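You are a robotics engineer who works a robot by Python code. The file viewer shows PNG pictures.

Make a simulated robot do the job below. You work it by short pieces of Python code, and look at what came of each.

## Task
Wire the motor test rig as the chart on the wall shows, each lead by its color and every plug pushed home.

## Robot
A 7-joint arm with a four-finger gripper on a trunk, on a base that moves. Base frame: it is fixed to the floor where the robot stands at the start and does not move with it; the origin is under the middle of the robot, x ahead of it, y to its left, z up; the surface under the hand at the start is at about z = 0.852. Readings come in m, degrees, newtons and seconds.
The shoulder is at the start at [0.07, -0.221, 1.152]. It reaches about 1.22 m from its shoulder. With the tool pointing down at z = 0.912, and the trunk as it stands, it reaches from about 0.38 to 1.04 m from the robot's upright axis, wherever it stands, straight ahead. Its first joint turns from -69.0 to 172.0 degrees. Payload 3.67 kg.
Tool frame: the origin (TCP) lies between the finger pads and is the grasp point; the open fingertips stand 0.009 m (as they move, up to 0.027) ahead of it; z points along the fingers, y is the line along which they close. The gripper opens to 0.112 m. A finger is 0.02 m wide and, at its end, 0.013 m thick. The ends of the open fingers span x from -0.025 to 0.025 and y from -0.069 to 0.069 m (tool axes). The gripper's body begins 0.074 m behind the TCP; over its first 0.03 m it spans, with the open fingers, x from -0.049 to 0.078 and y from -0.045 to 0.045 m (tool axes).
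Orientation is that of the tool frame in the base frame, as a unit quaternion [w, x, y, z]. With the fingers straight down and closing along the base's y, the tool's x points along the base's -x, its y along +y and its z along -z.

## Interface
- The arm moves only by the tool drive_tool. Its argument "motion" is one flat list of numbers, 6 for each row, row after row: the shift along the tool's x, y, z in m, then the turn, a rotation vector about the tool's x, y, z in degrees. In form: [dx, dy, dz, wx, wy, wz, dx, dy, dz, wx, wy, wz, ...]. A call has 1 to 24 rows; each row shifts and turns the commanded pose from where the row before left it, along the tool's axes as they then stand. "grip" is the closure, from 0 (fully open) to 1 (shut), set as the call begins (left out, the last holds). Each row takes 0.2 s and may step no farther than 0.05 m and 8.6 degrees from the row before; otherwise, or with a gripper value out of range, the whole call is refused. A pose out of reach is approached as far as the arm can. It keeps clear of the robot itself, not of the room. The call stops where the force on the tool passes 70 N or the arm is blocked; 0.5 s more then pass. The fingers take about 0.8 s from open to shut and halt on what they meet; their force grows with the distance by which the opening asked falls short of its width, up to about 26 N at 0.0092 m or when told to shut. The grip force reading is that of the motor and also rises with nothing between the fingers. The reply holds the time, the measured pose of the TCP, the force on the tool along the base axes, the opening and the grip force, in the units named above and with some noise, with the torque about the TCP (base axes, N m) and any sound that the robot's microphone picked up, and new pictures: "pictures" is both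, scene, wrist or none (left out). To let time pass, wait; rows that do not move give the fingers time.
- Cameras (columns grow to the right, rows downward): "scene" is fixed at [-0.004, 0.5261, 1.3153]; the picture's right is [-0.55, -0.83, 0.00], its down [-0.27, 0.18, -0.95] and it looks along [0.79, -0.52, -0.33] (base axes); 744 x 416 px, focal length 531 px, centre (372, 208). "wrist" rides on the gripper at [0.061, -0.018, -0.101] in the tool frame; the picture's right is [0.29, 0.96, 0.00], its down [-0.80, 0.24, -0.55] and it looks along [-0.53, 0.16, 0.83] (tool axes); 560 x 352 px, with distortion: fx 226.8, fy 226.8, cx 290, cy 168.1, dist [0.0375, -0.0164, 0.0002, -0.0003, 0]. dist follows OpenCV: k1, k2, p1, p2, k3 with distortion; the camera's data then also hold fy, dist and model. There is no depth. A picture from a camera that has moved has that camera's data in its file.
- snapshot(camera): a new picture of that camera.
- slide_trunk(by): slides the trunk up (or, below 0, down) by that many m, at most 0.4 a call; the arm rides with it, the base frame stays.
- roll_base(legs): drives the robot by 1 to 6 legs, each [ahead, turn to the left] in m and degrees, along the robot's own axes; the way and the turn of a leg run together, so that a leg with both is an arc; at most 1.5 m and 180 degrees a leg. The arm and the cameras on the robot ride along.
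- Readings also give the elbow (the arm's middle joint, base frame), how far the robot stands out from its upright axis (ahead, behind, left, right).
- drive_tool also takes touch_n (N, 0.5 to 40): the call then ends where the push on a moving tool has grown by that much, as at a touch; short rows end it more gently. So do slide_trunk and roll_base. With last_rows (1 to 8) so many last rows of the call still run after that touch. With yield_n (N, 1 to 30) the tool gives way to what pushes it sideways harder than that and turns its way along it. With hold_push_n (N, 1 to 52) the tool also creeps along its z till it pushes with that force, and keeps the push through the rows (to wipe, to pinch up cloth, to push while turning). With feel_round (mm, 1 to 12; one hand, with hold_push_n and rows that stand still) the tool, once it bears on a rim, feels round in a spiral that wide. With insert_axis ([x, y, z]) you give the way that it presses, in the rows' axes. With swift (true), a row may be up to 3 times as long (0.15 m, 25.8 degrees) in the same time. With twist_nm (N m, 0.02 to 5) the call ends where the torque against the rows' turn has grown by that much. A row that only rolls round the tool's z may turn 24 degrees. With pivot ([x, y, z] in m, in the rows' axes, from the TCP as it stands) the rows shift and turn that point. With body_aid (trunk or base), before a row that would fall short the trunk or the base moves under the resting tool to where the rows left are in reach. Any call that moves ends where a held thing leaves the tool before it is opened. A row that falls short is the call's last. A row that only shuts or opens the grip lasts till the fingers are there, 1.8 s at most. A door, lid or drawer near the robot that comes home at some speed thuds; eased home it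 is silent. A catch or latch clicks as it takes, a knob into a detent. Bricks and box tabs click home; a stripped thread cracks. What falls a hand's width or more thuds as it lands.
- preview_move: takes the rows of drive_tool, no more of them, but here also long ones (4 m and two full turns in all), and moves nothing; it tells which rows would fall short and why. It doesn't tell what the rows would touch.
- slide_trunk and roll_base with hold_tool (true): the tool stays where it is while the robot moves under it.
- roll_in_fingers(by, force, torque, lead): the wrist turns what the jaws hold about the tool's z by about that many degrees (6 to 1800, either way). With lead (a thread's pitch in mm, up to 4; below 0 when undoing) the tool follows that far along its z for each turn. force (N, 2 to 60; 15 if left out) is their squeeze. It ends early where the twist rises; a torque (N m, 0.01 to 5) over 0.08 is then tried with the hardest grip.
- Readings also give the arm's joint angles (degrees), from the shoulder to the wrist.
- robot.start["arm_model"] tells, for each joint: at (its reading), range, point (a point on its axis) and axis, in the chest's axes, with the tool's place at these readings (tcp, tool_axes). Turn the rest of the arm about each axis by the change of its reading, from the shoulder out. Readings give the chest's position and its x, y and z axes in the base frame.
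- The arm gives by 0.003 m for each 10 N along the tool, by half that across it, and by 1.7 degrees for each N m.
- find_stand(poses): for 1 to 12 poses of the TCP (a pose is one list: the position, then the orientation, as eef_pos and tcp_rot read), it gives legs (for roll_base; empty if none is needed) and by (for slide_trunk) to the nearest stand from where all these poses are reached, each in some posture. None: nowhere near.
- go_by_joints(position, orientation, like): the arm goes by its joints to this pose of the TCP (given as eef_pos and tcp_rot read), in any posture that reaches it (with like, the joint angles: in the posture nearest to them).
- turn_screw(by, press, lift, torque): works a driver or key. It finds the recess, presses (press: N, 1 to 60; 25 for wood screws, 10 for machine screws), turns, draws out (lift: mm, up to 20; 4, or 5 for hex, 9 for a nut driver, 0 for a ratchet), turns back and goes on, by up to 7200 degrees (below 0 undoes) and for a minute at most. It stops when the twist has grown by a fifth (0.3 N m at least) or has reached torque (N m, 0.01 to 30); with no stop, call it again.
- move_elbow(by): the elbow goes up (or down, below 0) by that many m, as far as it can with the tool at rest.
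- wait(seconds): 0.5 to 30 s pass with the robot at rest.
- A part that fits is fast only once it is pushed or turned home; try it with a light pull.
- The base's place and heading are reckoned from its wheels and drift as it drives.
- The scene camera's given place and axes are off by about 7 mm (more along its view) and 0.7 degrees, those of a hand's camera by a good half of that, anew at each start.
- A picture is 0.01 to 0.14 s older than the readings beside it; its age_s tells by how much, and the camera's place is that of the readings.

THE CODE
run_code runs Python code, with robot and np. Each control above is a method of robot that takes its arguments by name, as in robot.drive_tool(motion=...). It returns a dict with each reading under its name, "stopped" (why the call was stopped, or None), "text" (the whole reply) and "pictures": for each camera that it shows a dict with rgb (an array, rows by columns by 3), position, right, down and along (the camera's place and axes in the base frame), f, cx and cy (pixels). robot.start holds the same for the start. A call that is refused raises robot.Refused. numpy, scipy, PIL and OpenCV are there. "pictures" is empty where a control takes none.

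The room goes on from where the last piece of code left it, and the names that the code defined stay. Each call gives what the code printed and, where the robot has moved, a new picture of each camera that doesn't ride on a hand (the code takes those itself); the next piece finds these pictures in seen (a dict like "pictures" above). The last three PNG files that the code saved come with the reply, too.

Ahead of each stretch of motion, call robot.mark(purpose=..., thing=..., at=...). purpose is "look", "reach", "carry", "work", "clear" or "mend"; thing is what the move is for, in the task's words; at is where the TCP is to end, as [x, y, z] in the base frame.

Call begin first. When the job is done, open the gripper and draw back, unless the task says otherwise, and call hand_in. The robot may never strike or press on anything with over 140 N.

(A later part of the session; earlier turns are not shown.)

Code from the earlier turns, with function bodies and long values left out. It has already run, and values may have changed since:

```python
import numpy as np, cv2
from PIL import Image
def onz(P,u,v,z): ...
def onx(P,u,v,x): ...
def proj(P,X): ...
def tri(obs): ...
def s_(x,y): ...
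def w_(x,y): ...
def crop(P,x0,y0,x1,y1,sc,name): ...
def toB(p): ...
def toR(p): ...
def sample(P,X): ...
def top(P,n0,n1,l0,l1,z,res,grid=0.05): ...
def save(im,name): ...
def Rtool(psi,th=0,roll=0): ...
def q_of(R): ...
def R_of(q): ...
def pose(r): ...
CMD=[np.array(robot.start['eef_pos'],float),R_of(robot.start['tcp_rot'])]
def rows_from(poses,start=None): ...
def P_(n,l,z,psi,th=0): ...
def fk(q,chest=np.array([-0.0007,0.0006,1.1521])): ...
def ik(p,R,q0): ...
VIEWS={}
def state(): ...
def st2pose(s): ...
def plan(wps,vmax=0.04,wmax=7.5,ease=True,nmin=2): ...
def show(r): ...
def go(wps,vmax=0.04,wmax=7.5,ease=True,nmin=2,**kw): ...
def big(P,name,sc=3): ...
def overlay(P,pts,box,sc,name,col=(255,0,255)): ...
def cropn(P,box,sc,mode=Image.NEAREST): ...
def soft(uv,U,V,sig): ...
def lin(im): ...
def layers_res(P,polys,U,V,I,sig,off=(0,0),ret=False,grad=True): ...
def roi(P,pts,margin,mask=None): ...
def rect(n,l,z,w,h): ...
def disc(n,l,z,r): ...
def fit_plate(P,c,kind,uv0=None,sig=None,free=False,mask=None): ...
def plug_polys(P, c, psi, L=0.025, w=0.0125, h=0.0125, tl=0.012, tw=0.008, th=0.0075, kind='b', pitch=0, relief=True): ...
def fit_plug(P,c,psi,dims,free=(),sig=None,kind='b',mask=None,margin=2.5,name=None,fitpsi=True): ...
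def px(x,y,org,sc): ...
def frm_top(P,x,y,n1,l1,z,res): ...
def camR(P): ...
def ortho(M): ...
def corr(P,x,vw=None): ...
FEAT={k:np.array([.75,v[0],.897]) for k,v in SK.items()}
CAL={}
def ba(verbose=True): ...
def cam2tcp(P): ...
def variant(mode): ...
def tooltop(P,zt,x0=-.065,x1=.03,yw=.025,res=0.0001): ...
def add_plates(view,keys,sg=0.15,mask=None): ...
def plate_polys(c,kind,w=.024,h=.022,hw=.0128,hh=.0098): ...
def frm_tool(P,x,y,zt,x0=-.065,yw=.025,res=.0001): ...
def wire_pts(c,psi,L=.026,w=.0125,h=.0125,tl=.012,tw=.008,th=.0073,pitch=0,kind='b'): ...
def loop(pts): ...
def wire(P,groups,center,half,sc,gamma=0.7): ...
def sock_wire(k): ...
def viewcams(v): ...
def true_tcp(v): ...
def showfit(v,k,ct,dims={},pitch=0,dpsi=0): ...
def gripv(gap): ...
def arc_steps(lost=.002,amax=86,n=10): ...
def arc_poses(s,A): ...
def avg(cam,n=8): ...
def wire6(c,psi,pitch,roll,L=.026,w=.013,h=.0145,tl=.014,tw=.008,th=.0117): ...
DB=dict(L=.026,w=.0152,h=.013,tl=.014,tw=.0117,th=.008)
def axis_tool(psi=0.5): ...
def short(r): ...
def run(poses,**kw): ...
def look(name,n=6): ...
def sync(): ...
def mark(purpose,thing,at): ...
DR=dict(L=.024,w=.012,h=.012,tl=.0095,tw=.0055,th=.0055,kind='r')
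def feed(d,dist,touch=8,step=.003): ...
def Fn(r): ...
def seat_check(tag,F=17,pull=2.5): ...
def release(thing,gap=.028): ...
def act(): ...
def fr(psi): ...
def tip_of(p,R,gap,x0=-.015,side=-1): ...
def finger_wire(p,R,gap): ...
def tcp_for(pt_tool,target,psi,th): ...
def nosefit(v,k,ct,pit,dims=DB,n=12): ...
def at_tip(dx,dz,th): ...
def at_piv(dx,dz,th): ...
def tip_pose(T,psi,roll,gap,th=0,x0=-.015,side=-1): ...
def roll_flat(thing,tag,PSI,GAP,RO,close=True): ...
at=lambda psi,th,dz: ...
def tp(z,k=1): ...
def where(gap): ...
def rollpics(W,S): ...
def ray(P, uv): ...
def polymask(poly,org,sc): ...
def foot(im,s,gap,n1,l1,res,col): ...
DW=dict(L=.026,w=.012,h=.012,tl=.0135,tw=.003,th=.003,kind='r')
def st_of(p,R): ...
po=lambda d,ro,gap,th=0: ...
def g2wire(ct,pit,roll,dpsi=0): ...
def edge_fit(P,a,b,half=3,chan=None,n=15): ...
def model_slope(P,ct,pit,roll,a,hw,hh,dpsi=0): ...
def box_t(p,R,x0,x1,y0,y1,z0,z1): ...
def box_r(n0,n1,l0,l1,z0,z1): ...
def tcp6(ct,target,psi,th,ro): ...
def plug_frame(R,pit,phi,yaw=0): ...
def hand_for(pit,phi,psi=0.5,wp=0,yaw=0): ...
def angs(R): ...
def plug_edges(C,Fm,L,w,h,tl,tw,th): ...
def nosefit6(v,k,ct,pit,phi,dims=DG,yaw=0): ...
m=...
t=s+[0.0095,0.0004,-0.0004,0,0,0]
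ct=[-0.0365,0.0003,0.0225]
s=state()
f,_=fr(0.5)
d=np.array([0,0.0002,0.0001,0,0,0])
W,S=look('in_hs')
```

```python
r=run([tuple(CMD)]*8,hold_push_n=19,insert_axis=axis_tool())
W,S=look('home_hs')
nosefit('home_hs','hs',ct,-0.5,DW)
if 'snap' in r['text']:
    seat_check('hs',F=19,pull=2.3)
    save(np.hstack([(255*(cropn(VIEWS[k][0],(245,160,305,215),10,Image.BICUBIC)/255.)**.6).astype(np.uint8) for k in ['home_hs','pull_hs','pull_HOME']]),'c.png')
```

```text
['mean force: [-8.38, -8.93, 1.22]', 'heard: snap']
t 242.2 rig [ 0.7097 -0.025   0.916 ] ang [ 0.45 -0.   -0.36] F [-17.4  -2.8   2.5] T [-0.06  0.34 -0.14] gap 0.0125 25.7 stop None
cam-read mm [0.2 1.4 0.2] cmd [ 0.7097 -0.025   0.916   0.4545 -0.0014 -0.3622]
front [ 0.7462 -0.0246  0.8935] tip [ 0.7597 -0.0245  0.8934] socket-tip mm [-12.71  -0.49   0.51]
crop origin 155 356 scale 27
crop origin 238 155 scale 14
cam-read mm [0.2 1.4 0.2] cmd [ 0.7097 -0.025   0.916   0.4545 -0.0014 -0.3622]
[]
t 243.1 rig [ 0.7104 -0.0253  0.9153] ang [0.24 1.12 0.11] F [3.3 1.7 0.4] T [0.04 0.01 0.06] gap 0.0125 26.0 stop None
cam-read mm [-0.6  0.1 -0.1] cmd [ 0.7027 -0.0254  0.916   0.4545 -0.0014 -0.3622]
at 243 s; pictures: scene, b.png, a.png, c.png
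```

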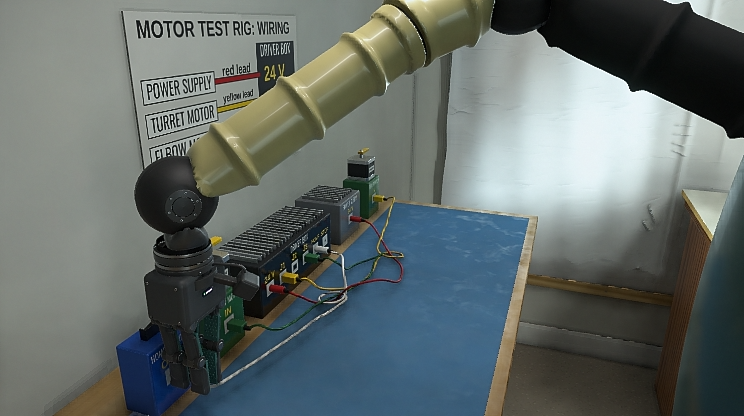

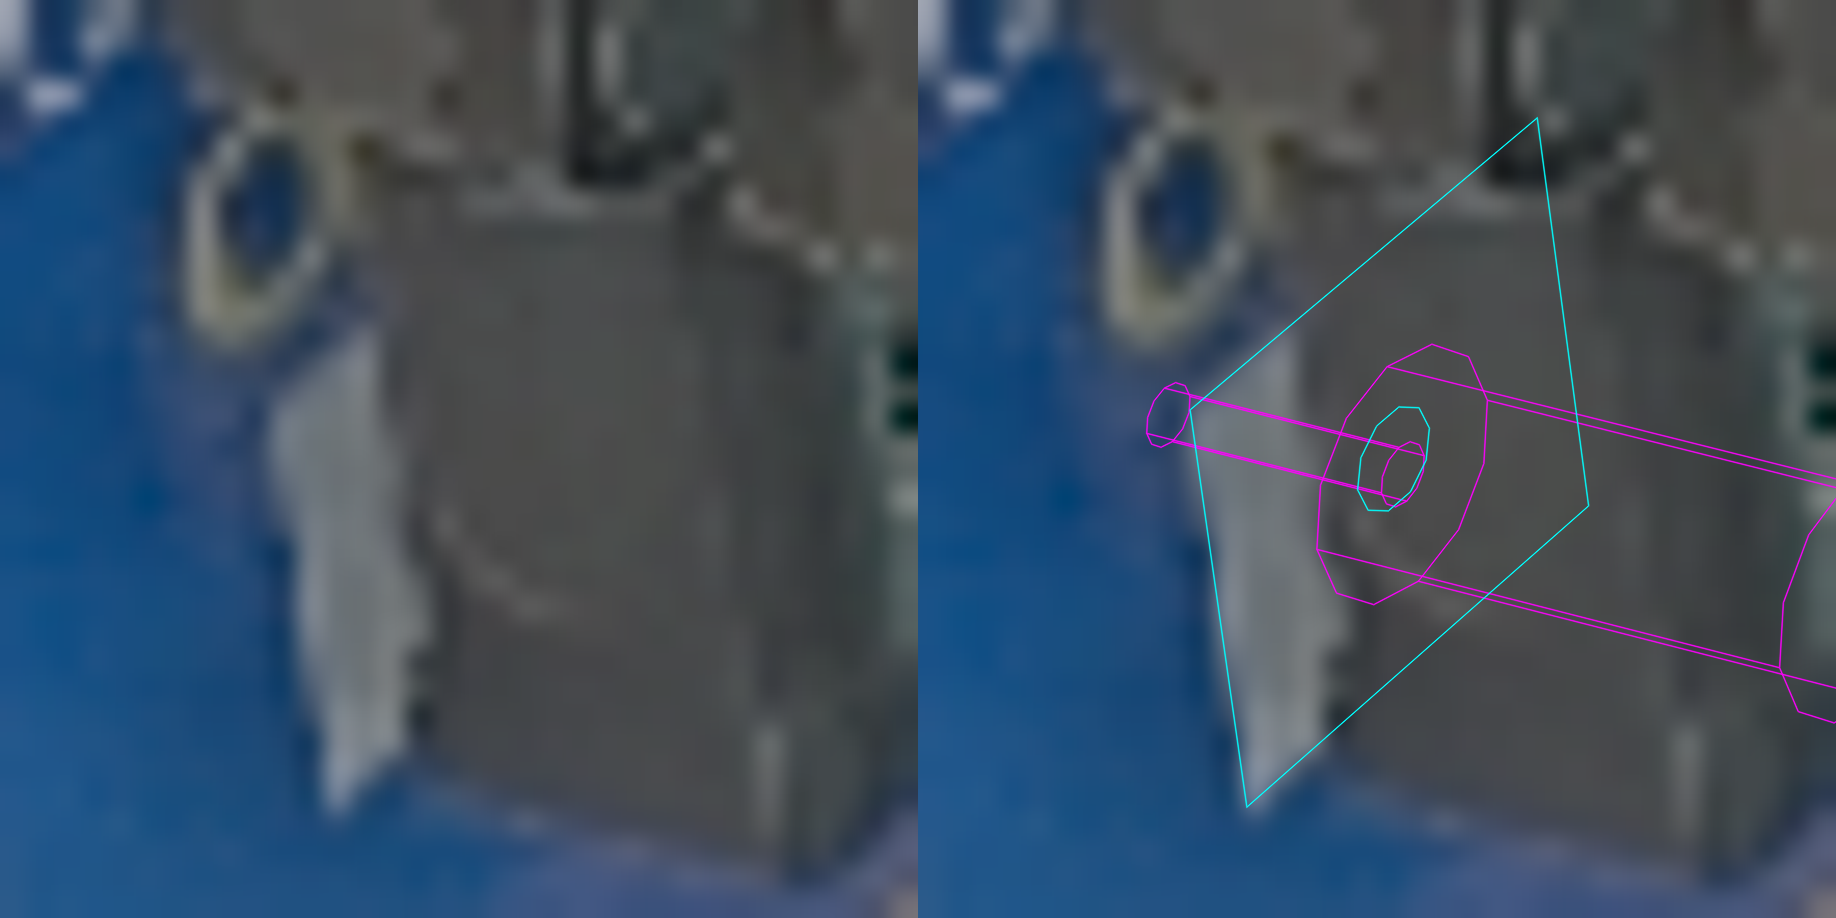

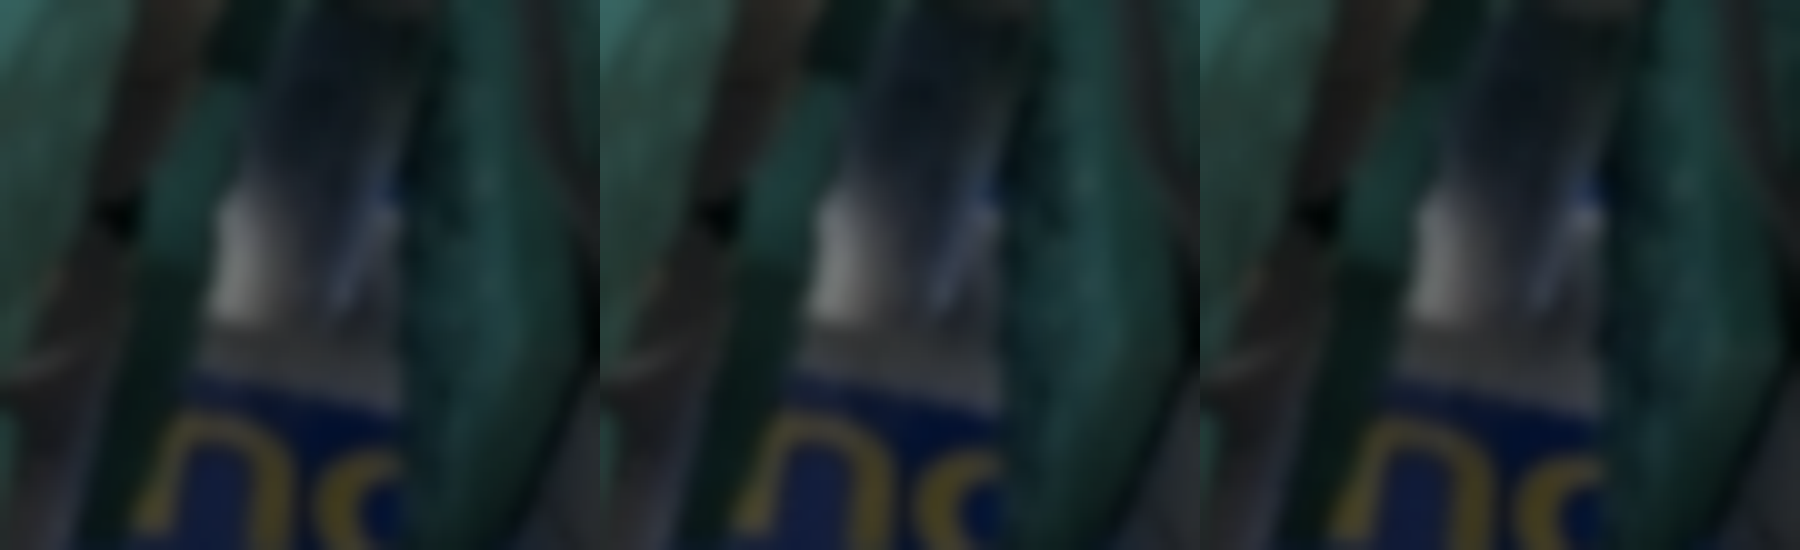

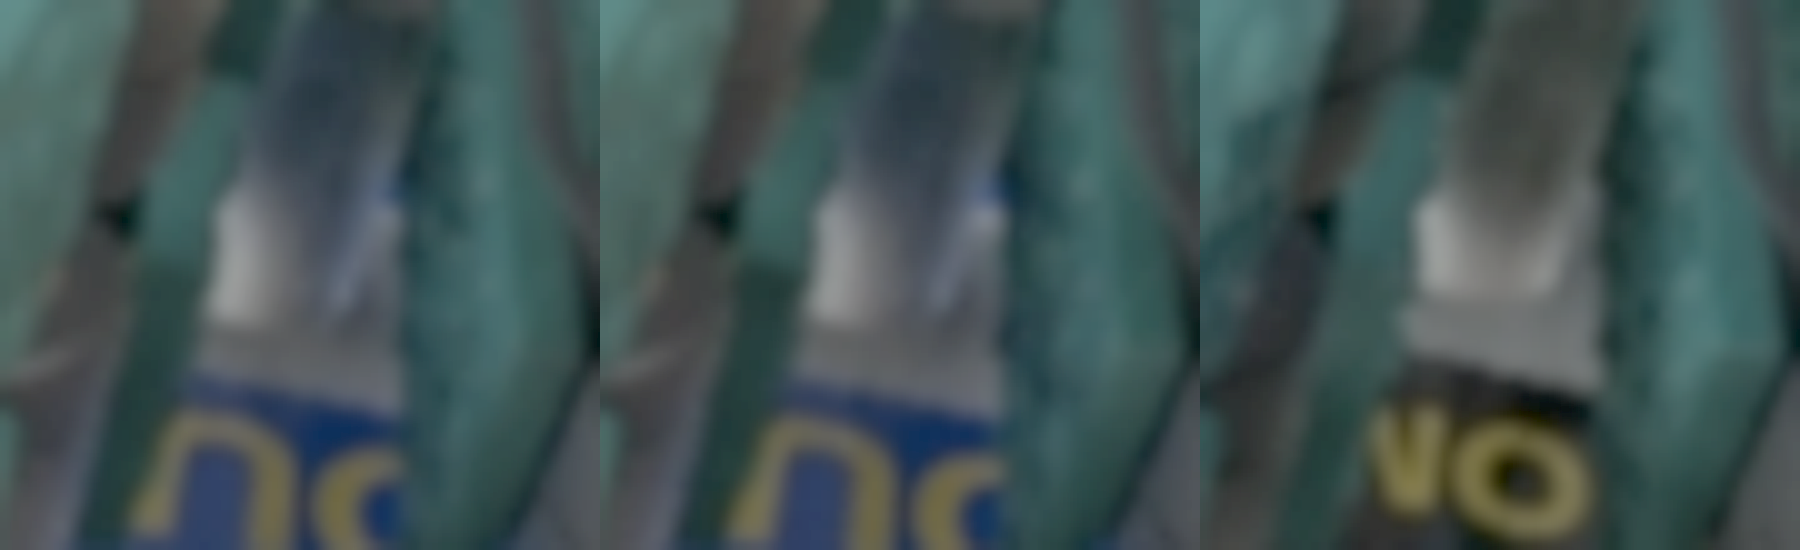

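```python
end=np.array([0.585,-0.05,1.09])
print([proj(S,toB(end+d))[0].round() for d in ([0,0,-0.027],[-0.08,0,0.1],[0,0,0.2])])
r=release('white lead plug')
W,S=look('after_hs',6); big(W,'a.png',2)
mark('clear','wired rig',end)
r=go([[0.675,-0.03,0.995,0,0,0],[*end,-6,0,0]],vmax=0.035,grip=0.0)
W,S=look('final',10)
big(S,'s.png',2); big(W,'w.png',3)
```

```text
[array([289., 263.]), array([356., 159.]), array([279.,  51.])]
[]
t 244.4 rig [ 0.7022 -0.0249  0.9384] ang [ 0.49  0.73 -0.  ] F [-0.   0.3  0. ] T [ 0.04 -0.    0.  ] gap 0.0281 0.0 stop None
cam-read mm [0.1 0.4 0.2] cmd [ 0.7044 -0.0253  0.9393  0.2384  0.7865  0.1066]
[]
t 246.5 rig [ 0.5851 -0.0506  1.0918] ang [-5.75 -0.14 -0.08] F [ 0.  -0.6 -0.3] T [-0.    0.01  0.  ] gap 0.1119 0.1 stop None
cam-read mm [-1.1  0.2  0.2] cmd [ 0.585 -0.05   1.09  -6.     0.     0.   ]
at 246 s; pictures: scene, a.png, s.png, w.png
```

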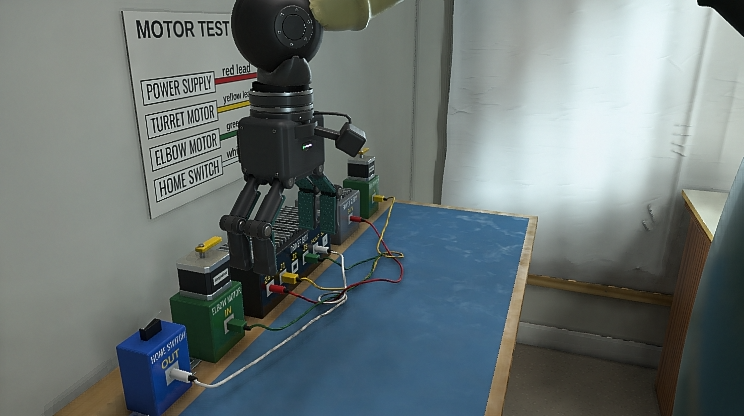

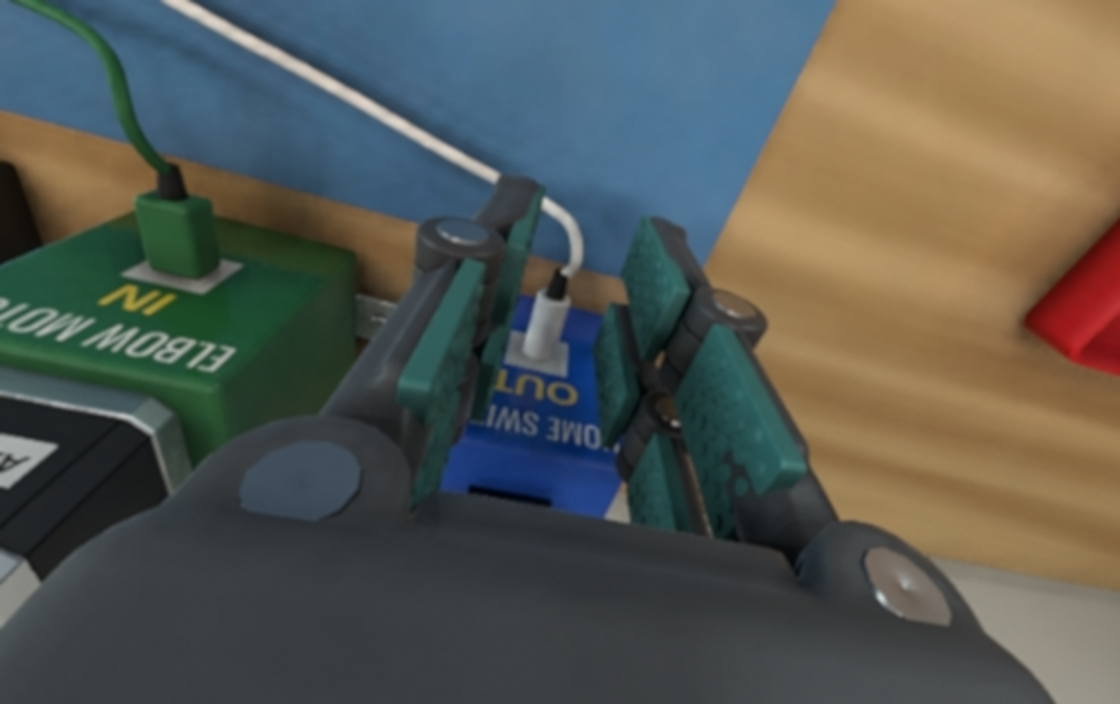

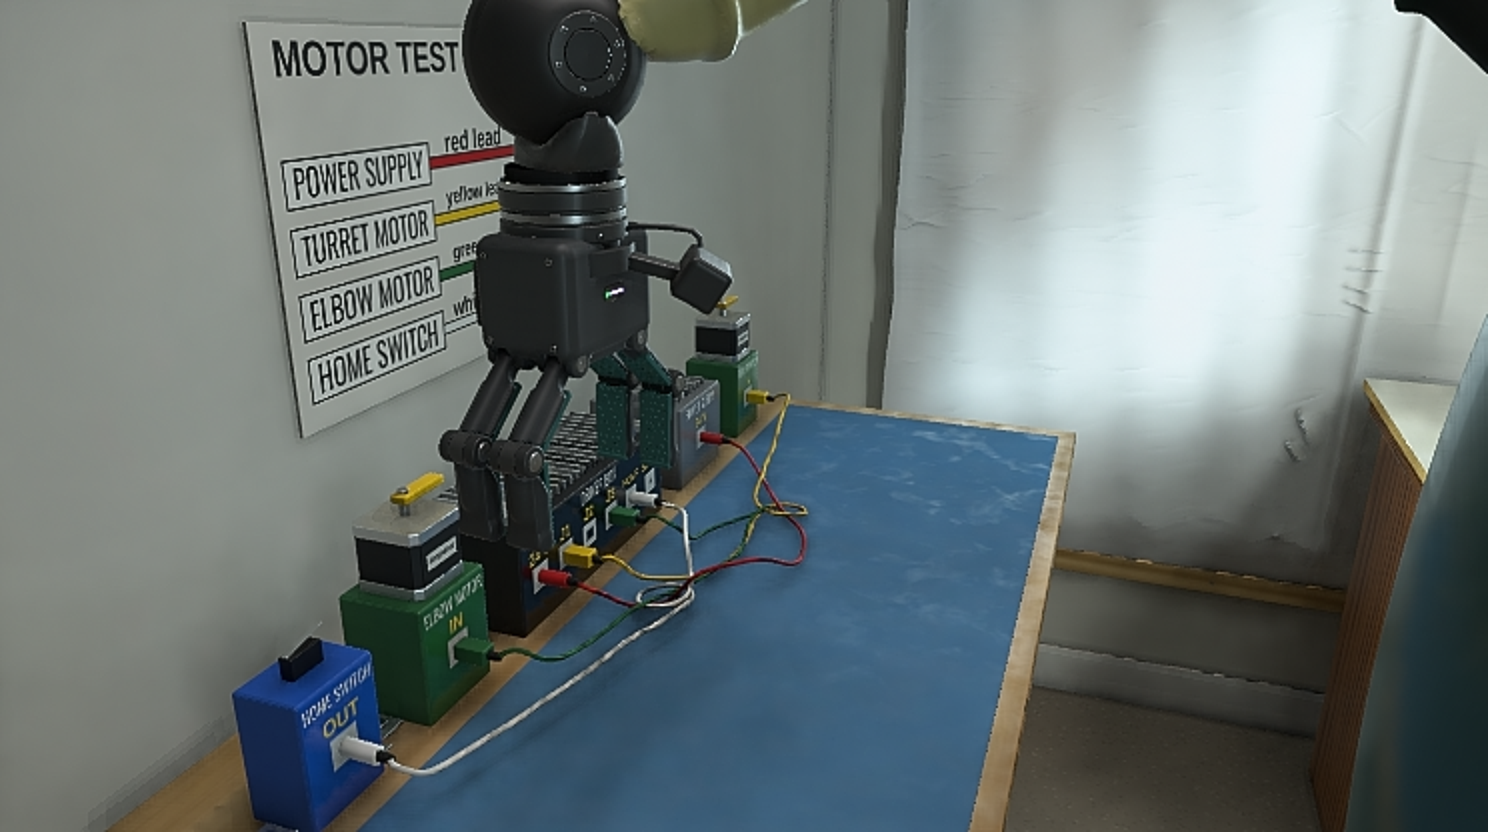

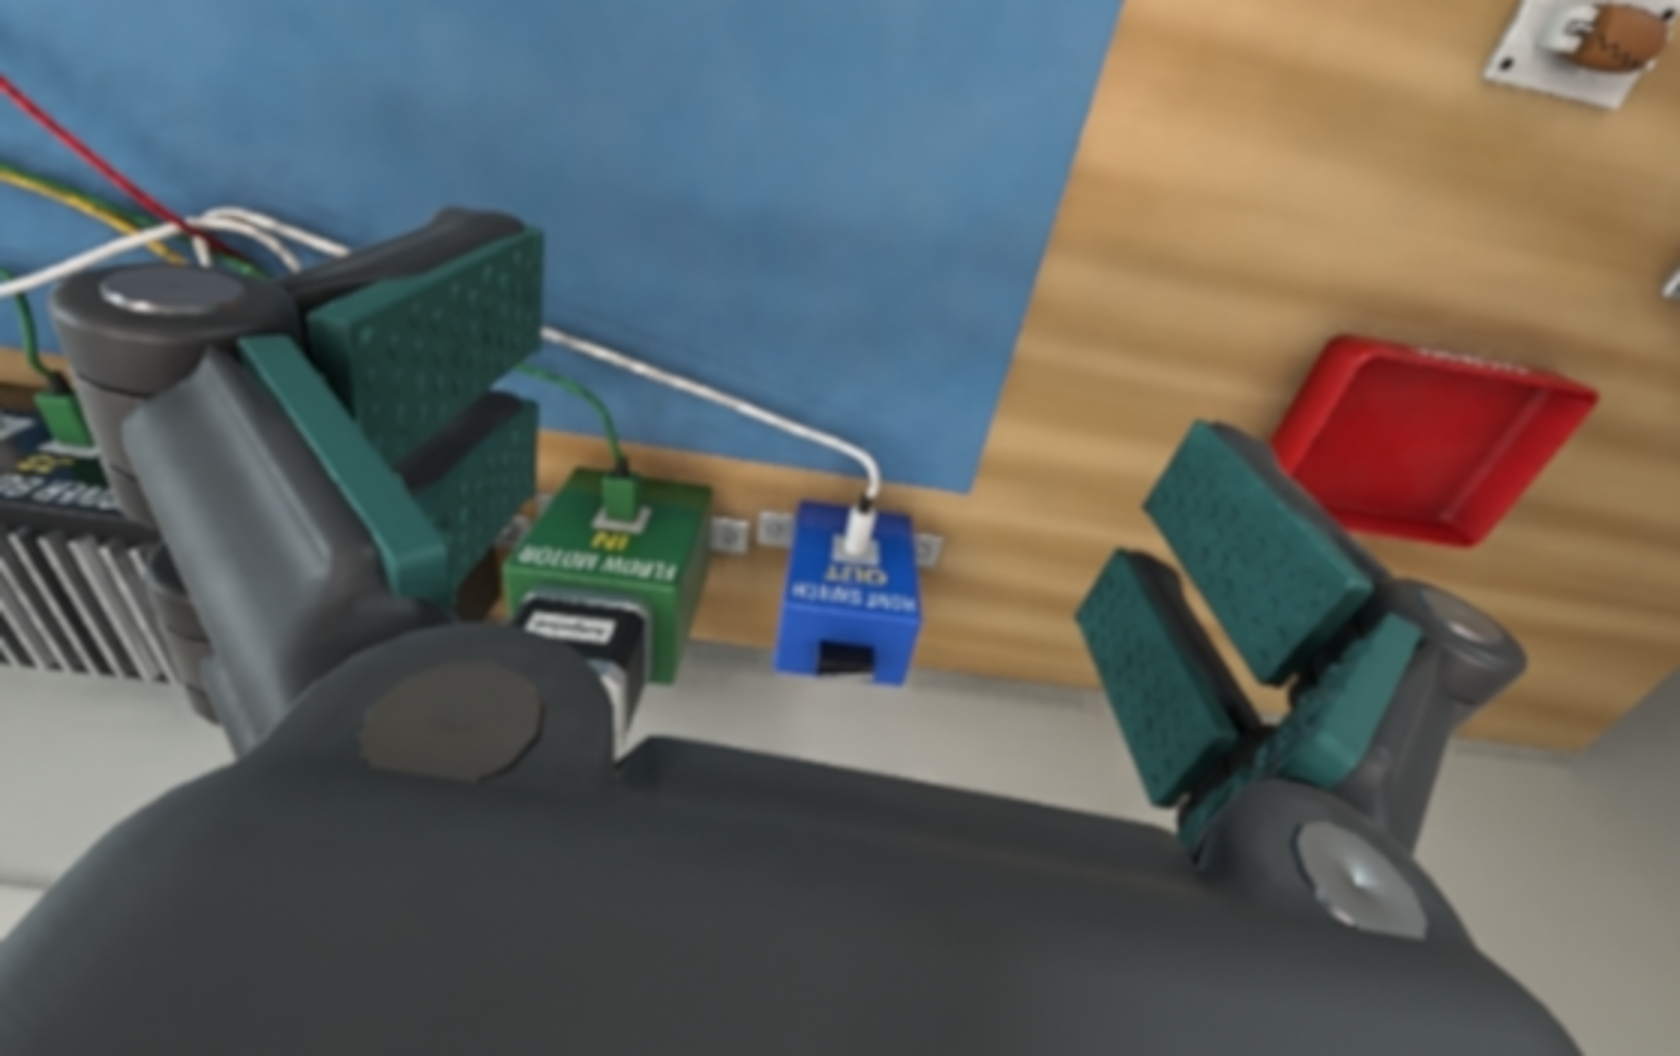

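```python
Wc,Sc=viewcams('final')
dims={'tur':DB,'ps':DR,'HOME':DW,'J3':DB,'J1':DB,'24':DR,'el':DB,'hs':DW}
ref={'tur':'s2','ps':'s2','HOME':'tangle','J3':'s2','J1':'s2','24':'s2','el':'tangle2','hs':'final'}
rows=[[],[],[]]
for k,dm in dims.items():
    d=dict(dm); d['L']=.026; d['tl']=0.0
    c=FEAT[k]+[-0.012,0,0]; half=int(round(np.linalg.norm(proj(Sc,toB(c+[0,0,.03]))[0]-proj(Sc,toB(c))[0]))); sc=max(1,round(110/half*2)//1)
    import io,contextlib
    with contextlib.redirect_stdout(io.StringIO()):
        im=wire(Sc,[(wire_pts(FEAT[k],0.5,**d),(255,0,255))],c,half,sc,gamma=.65)
        im0=wire(viewcams(ref[k])[1],[],c,half,sc,gamma=.65)
    h=im.shape[0]
    for j,x in enumerate([im0[:,:h],im[:,:h],im[:,h:]]):
        x=cv2.resize(np.ascontiguousarray(x),(235,235),interpolation=cv2.INTER_AREA); cv2.putText(x,k,(4,18),0,.6,(255,255,0),1); rows[j].append(x)
save(np.vstack([np.hstack(r_) for r_ in rows]),'c.png')
save(np.rot90(cropn(W,(415,95,545,190),8,Image.BICUBIC),2).copy(),'a.png')
save(np.hstack([cropn(VIEWS['start'][1],(100,130,560,416),2,Image.BICUBIC),cropn(S,(100,130,560,416),2,Image.BICUBIC)]),'b.png')
```

```text
at 246 s; pictures: c.png, a.png, b.png
```

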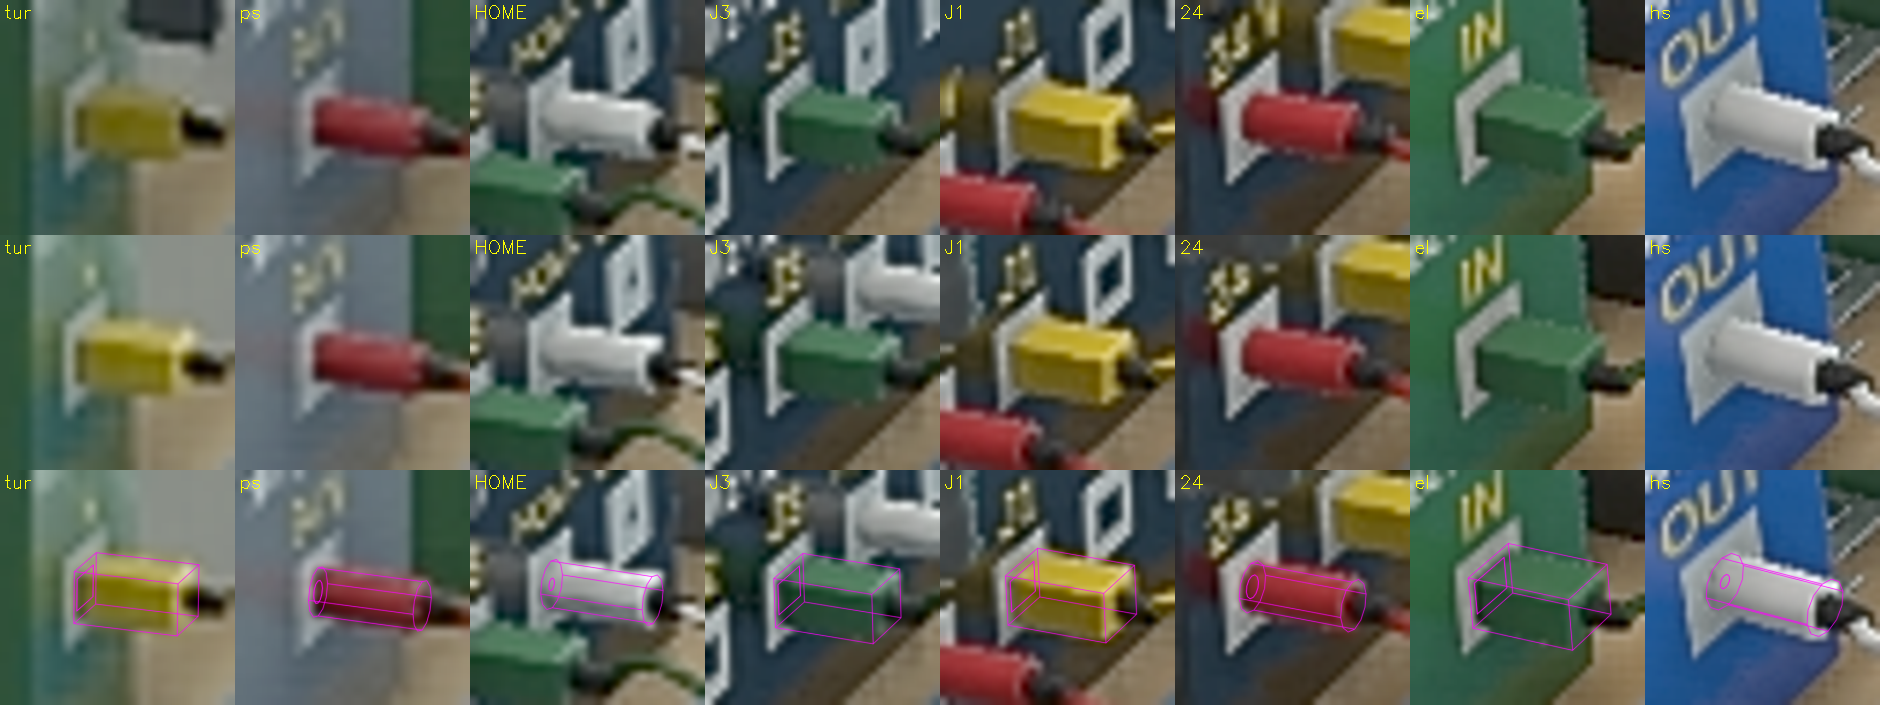

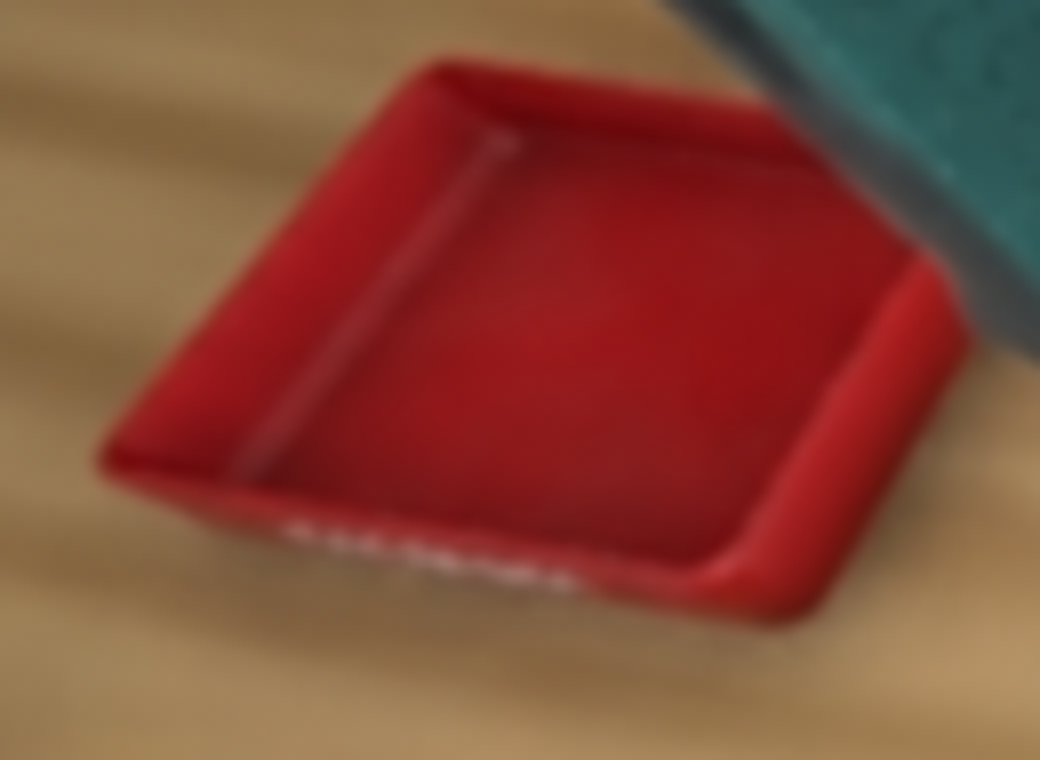

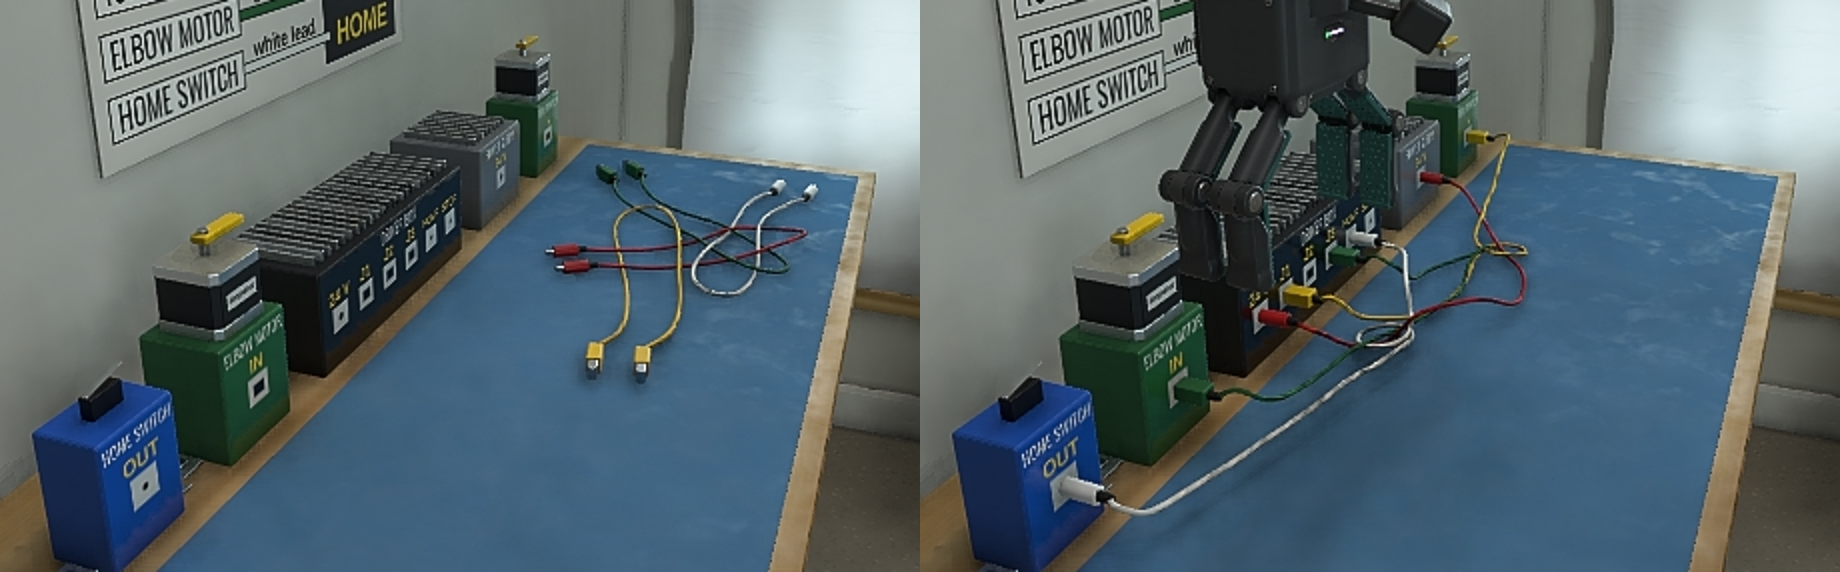

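Request:
hand_in()

```text
Handed in.
```

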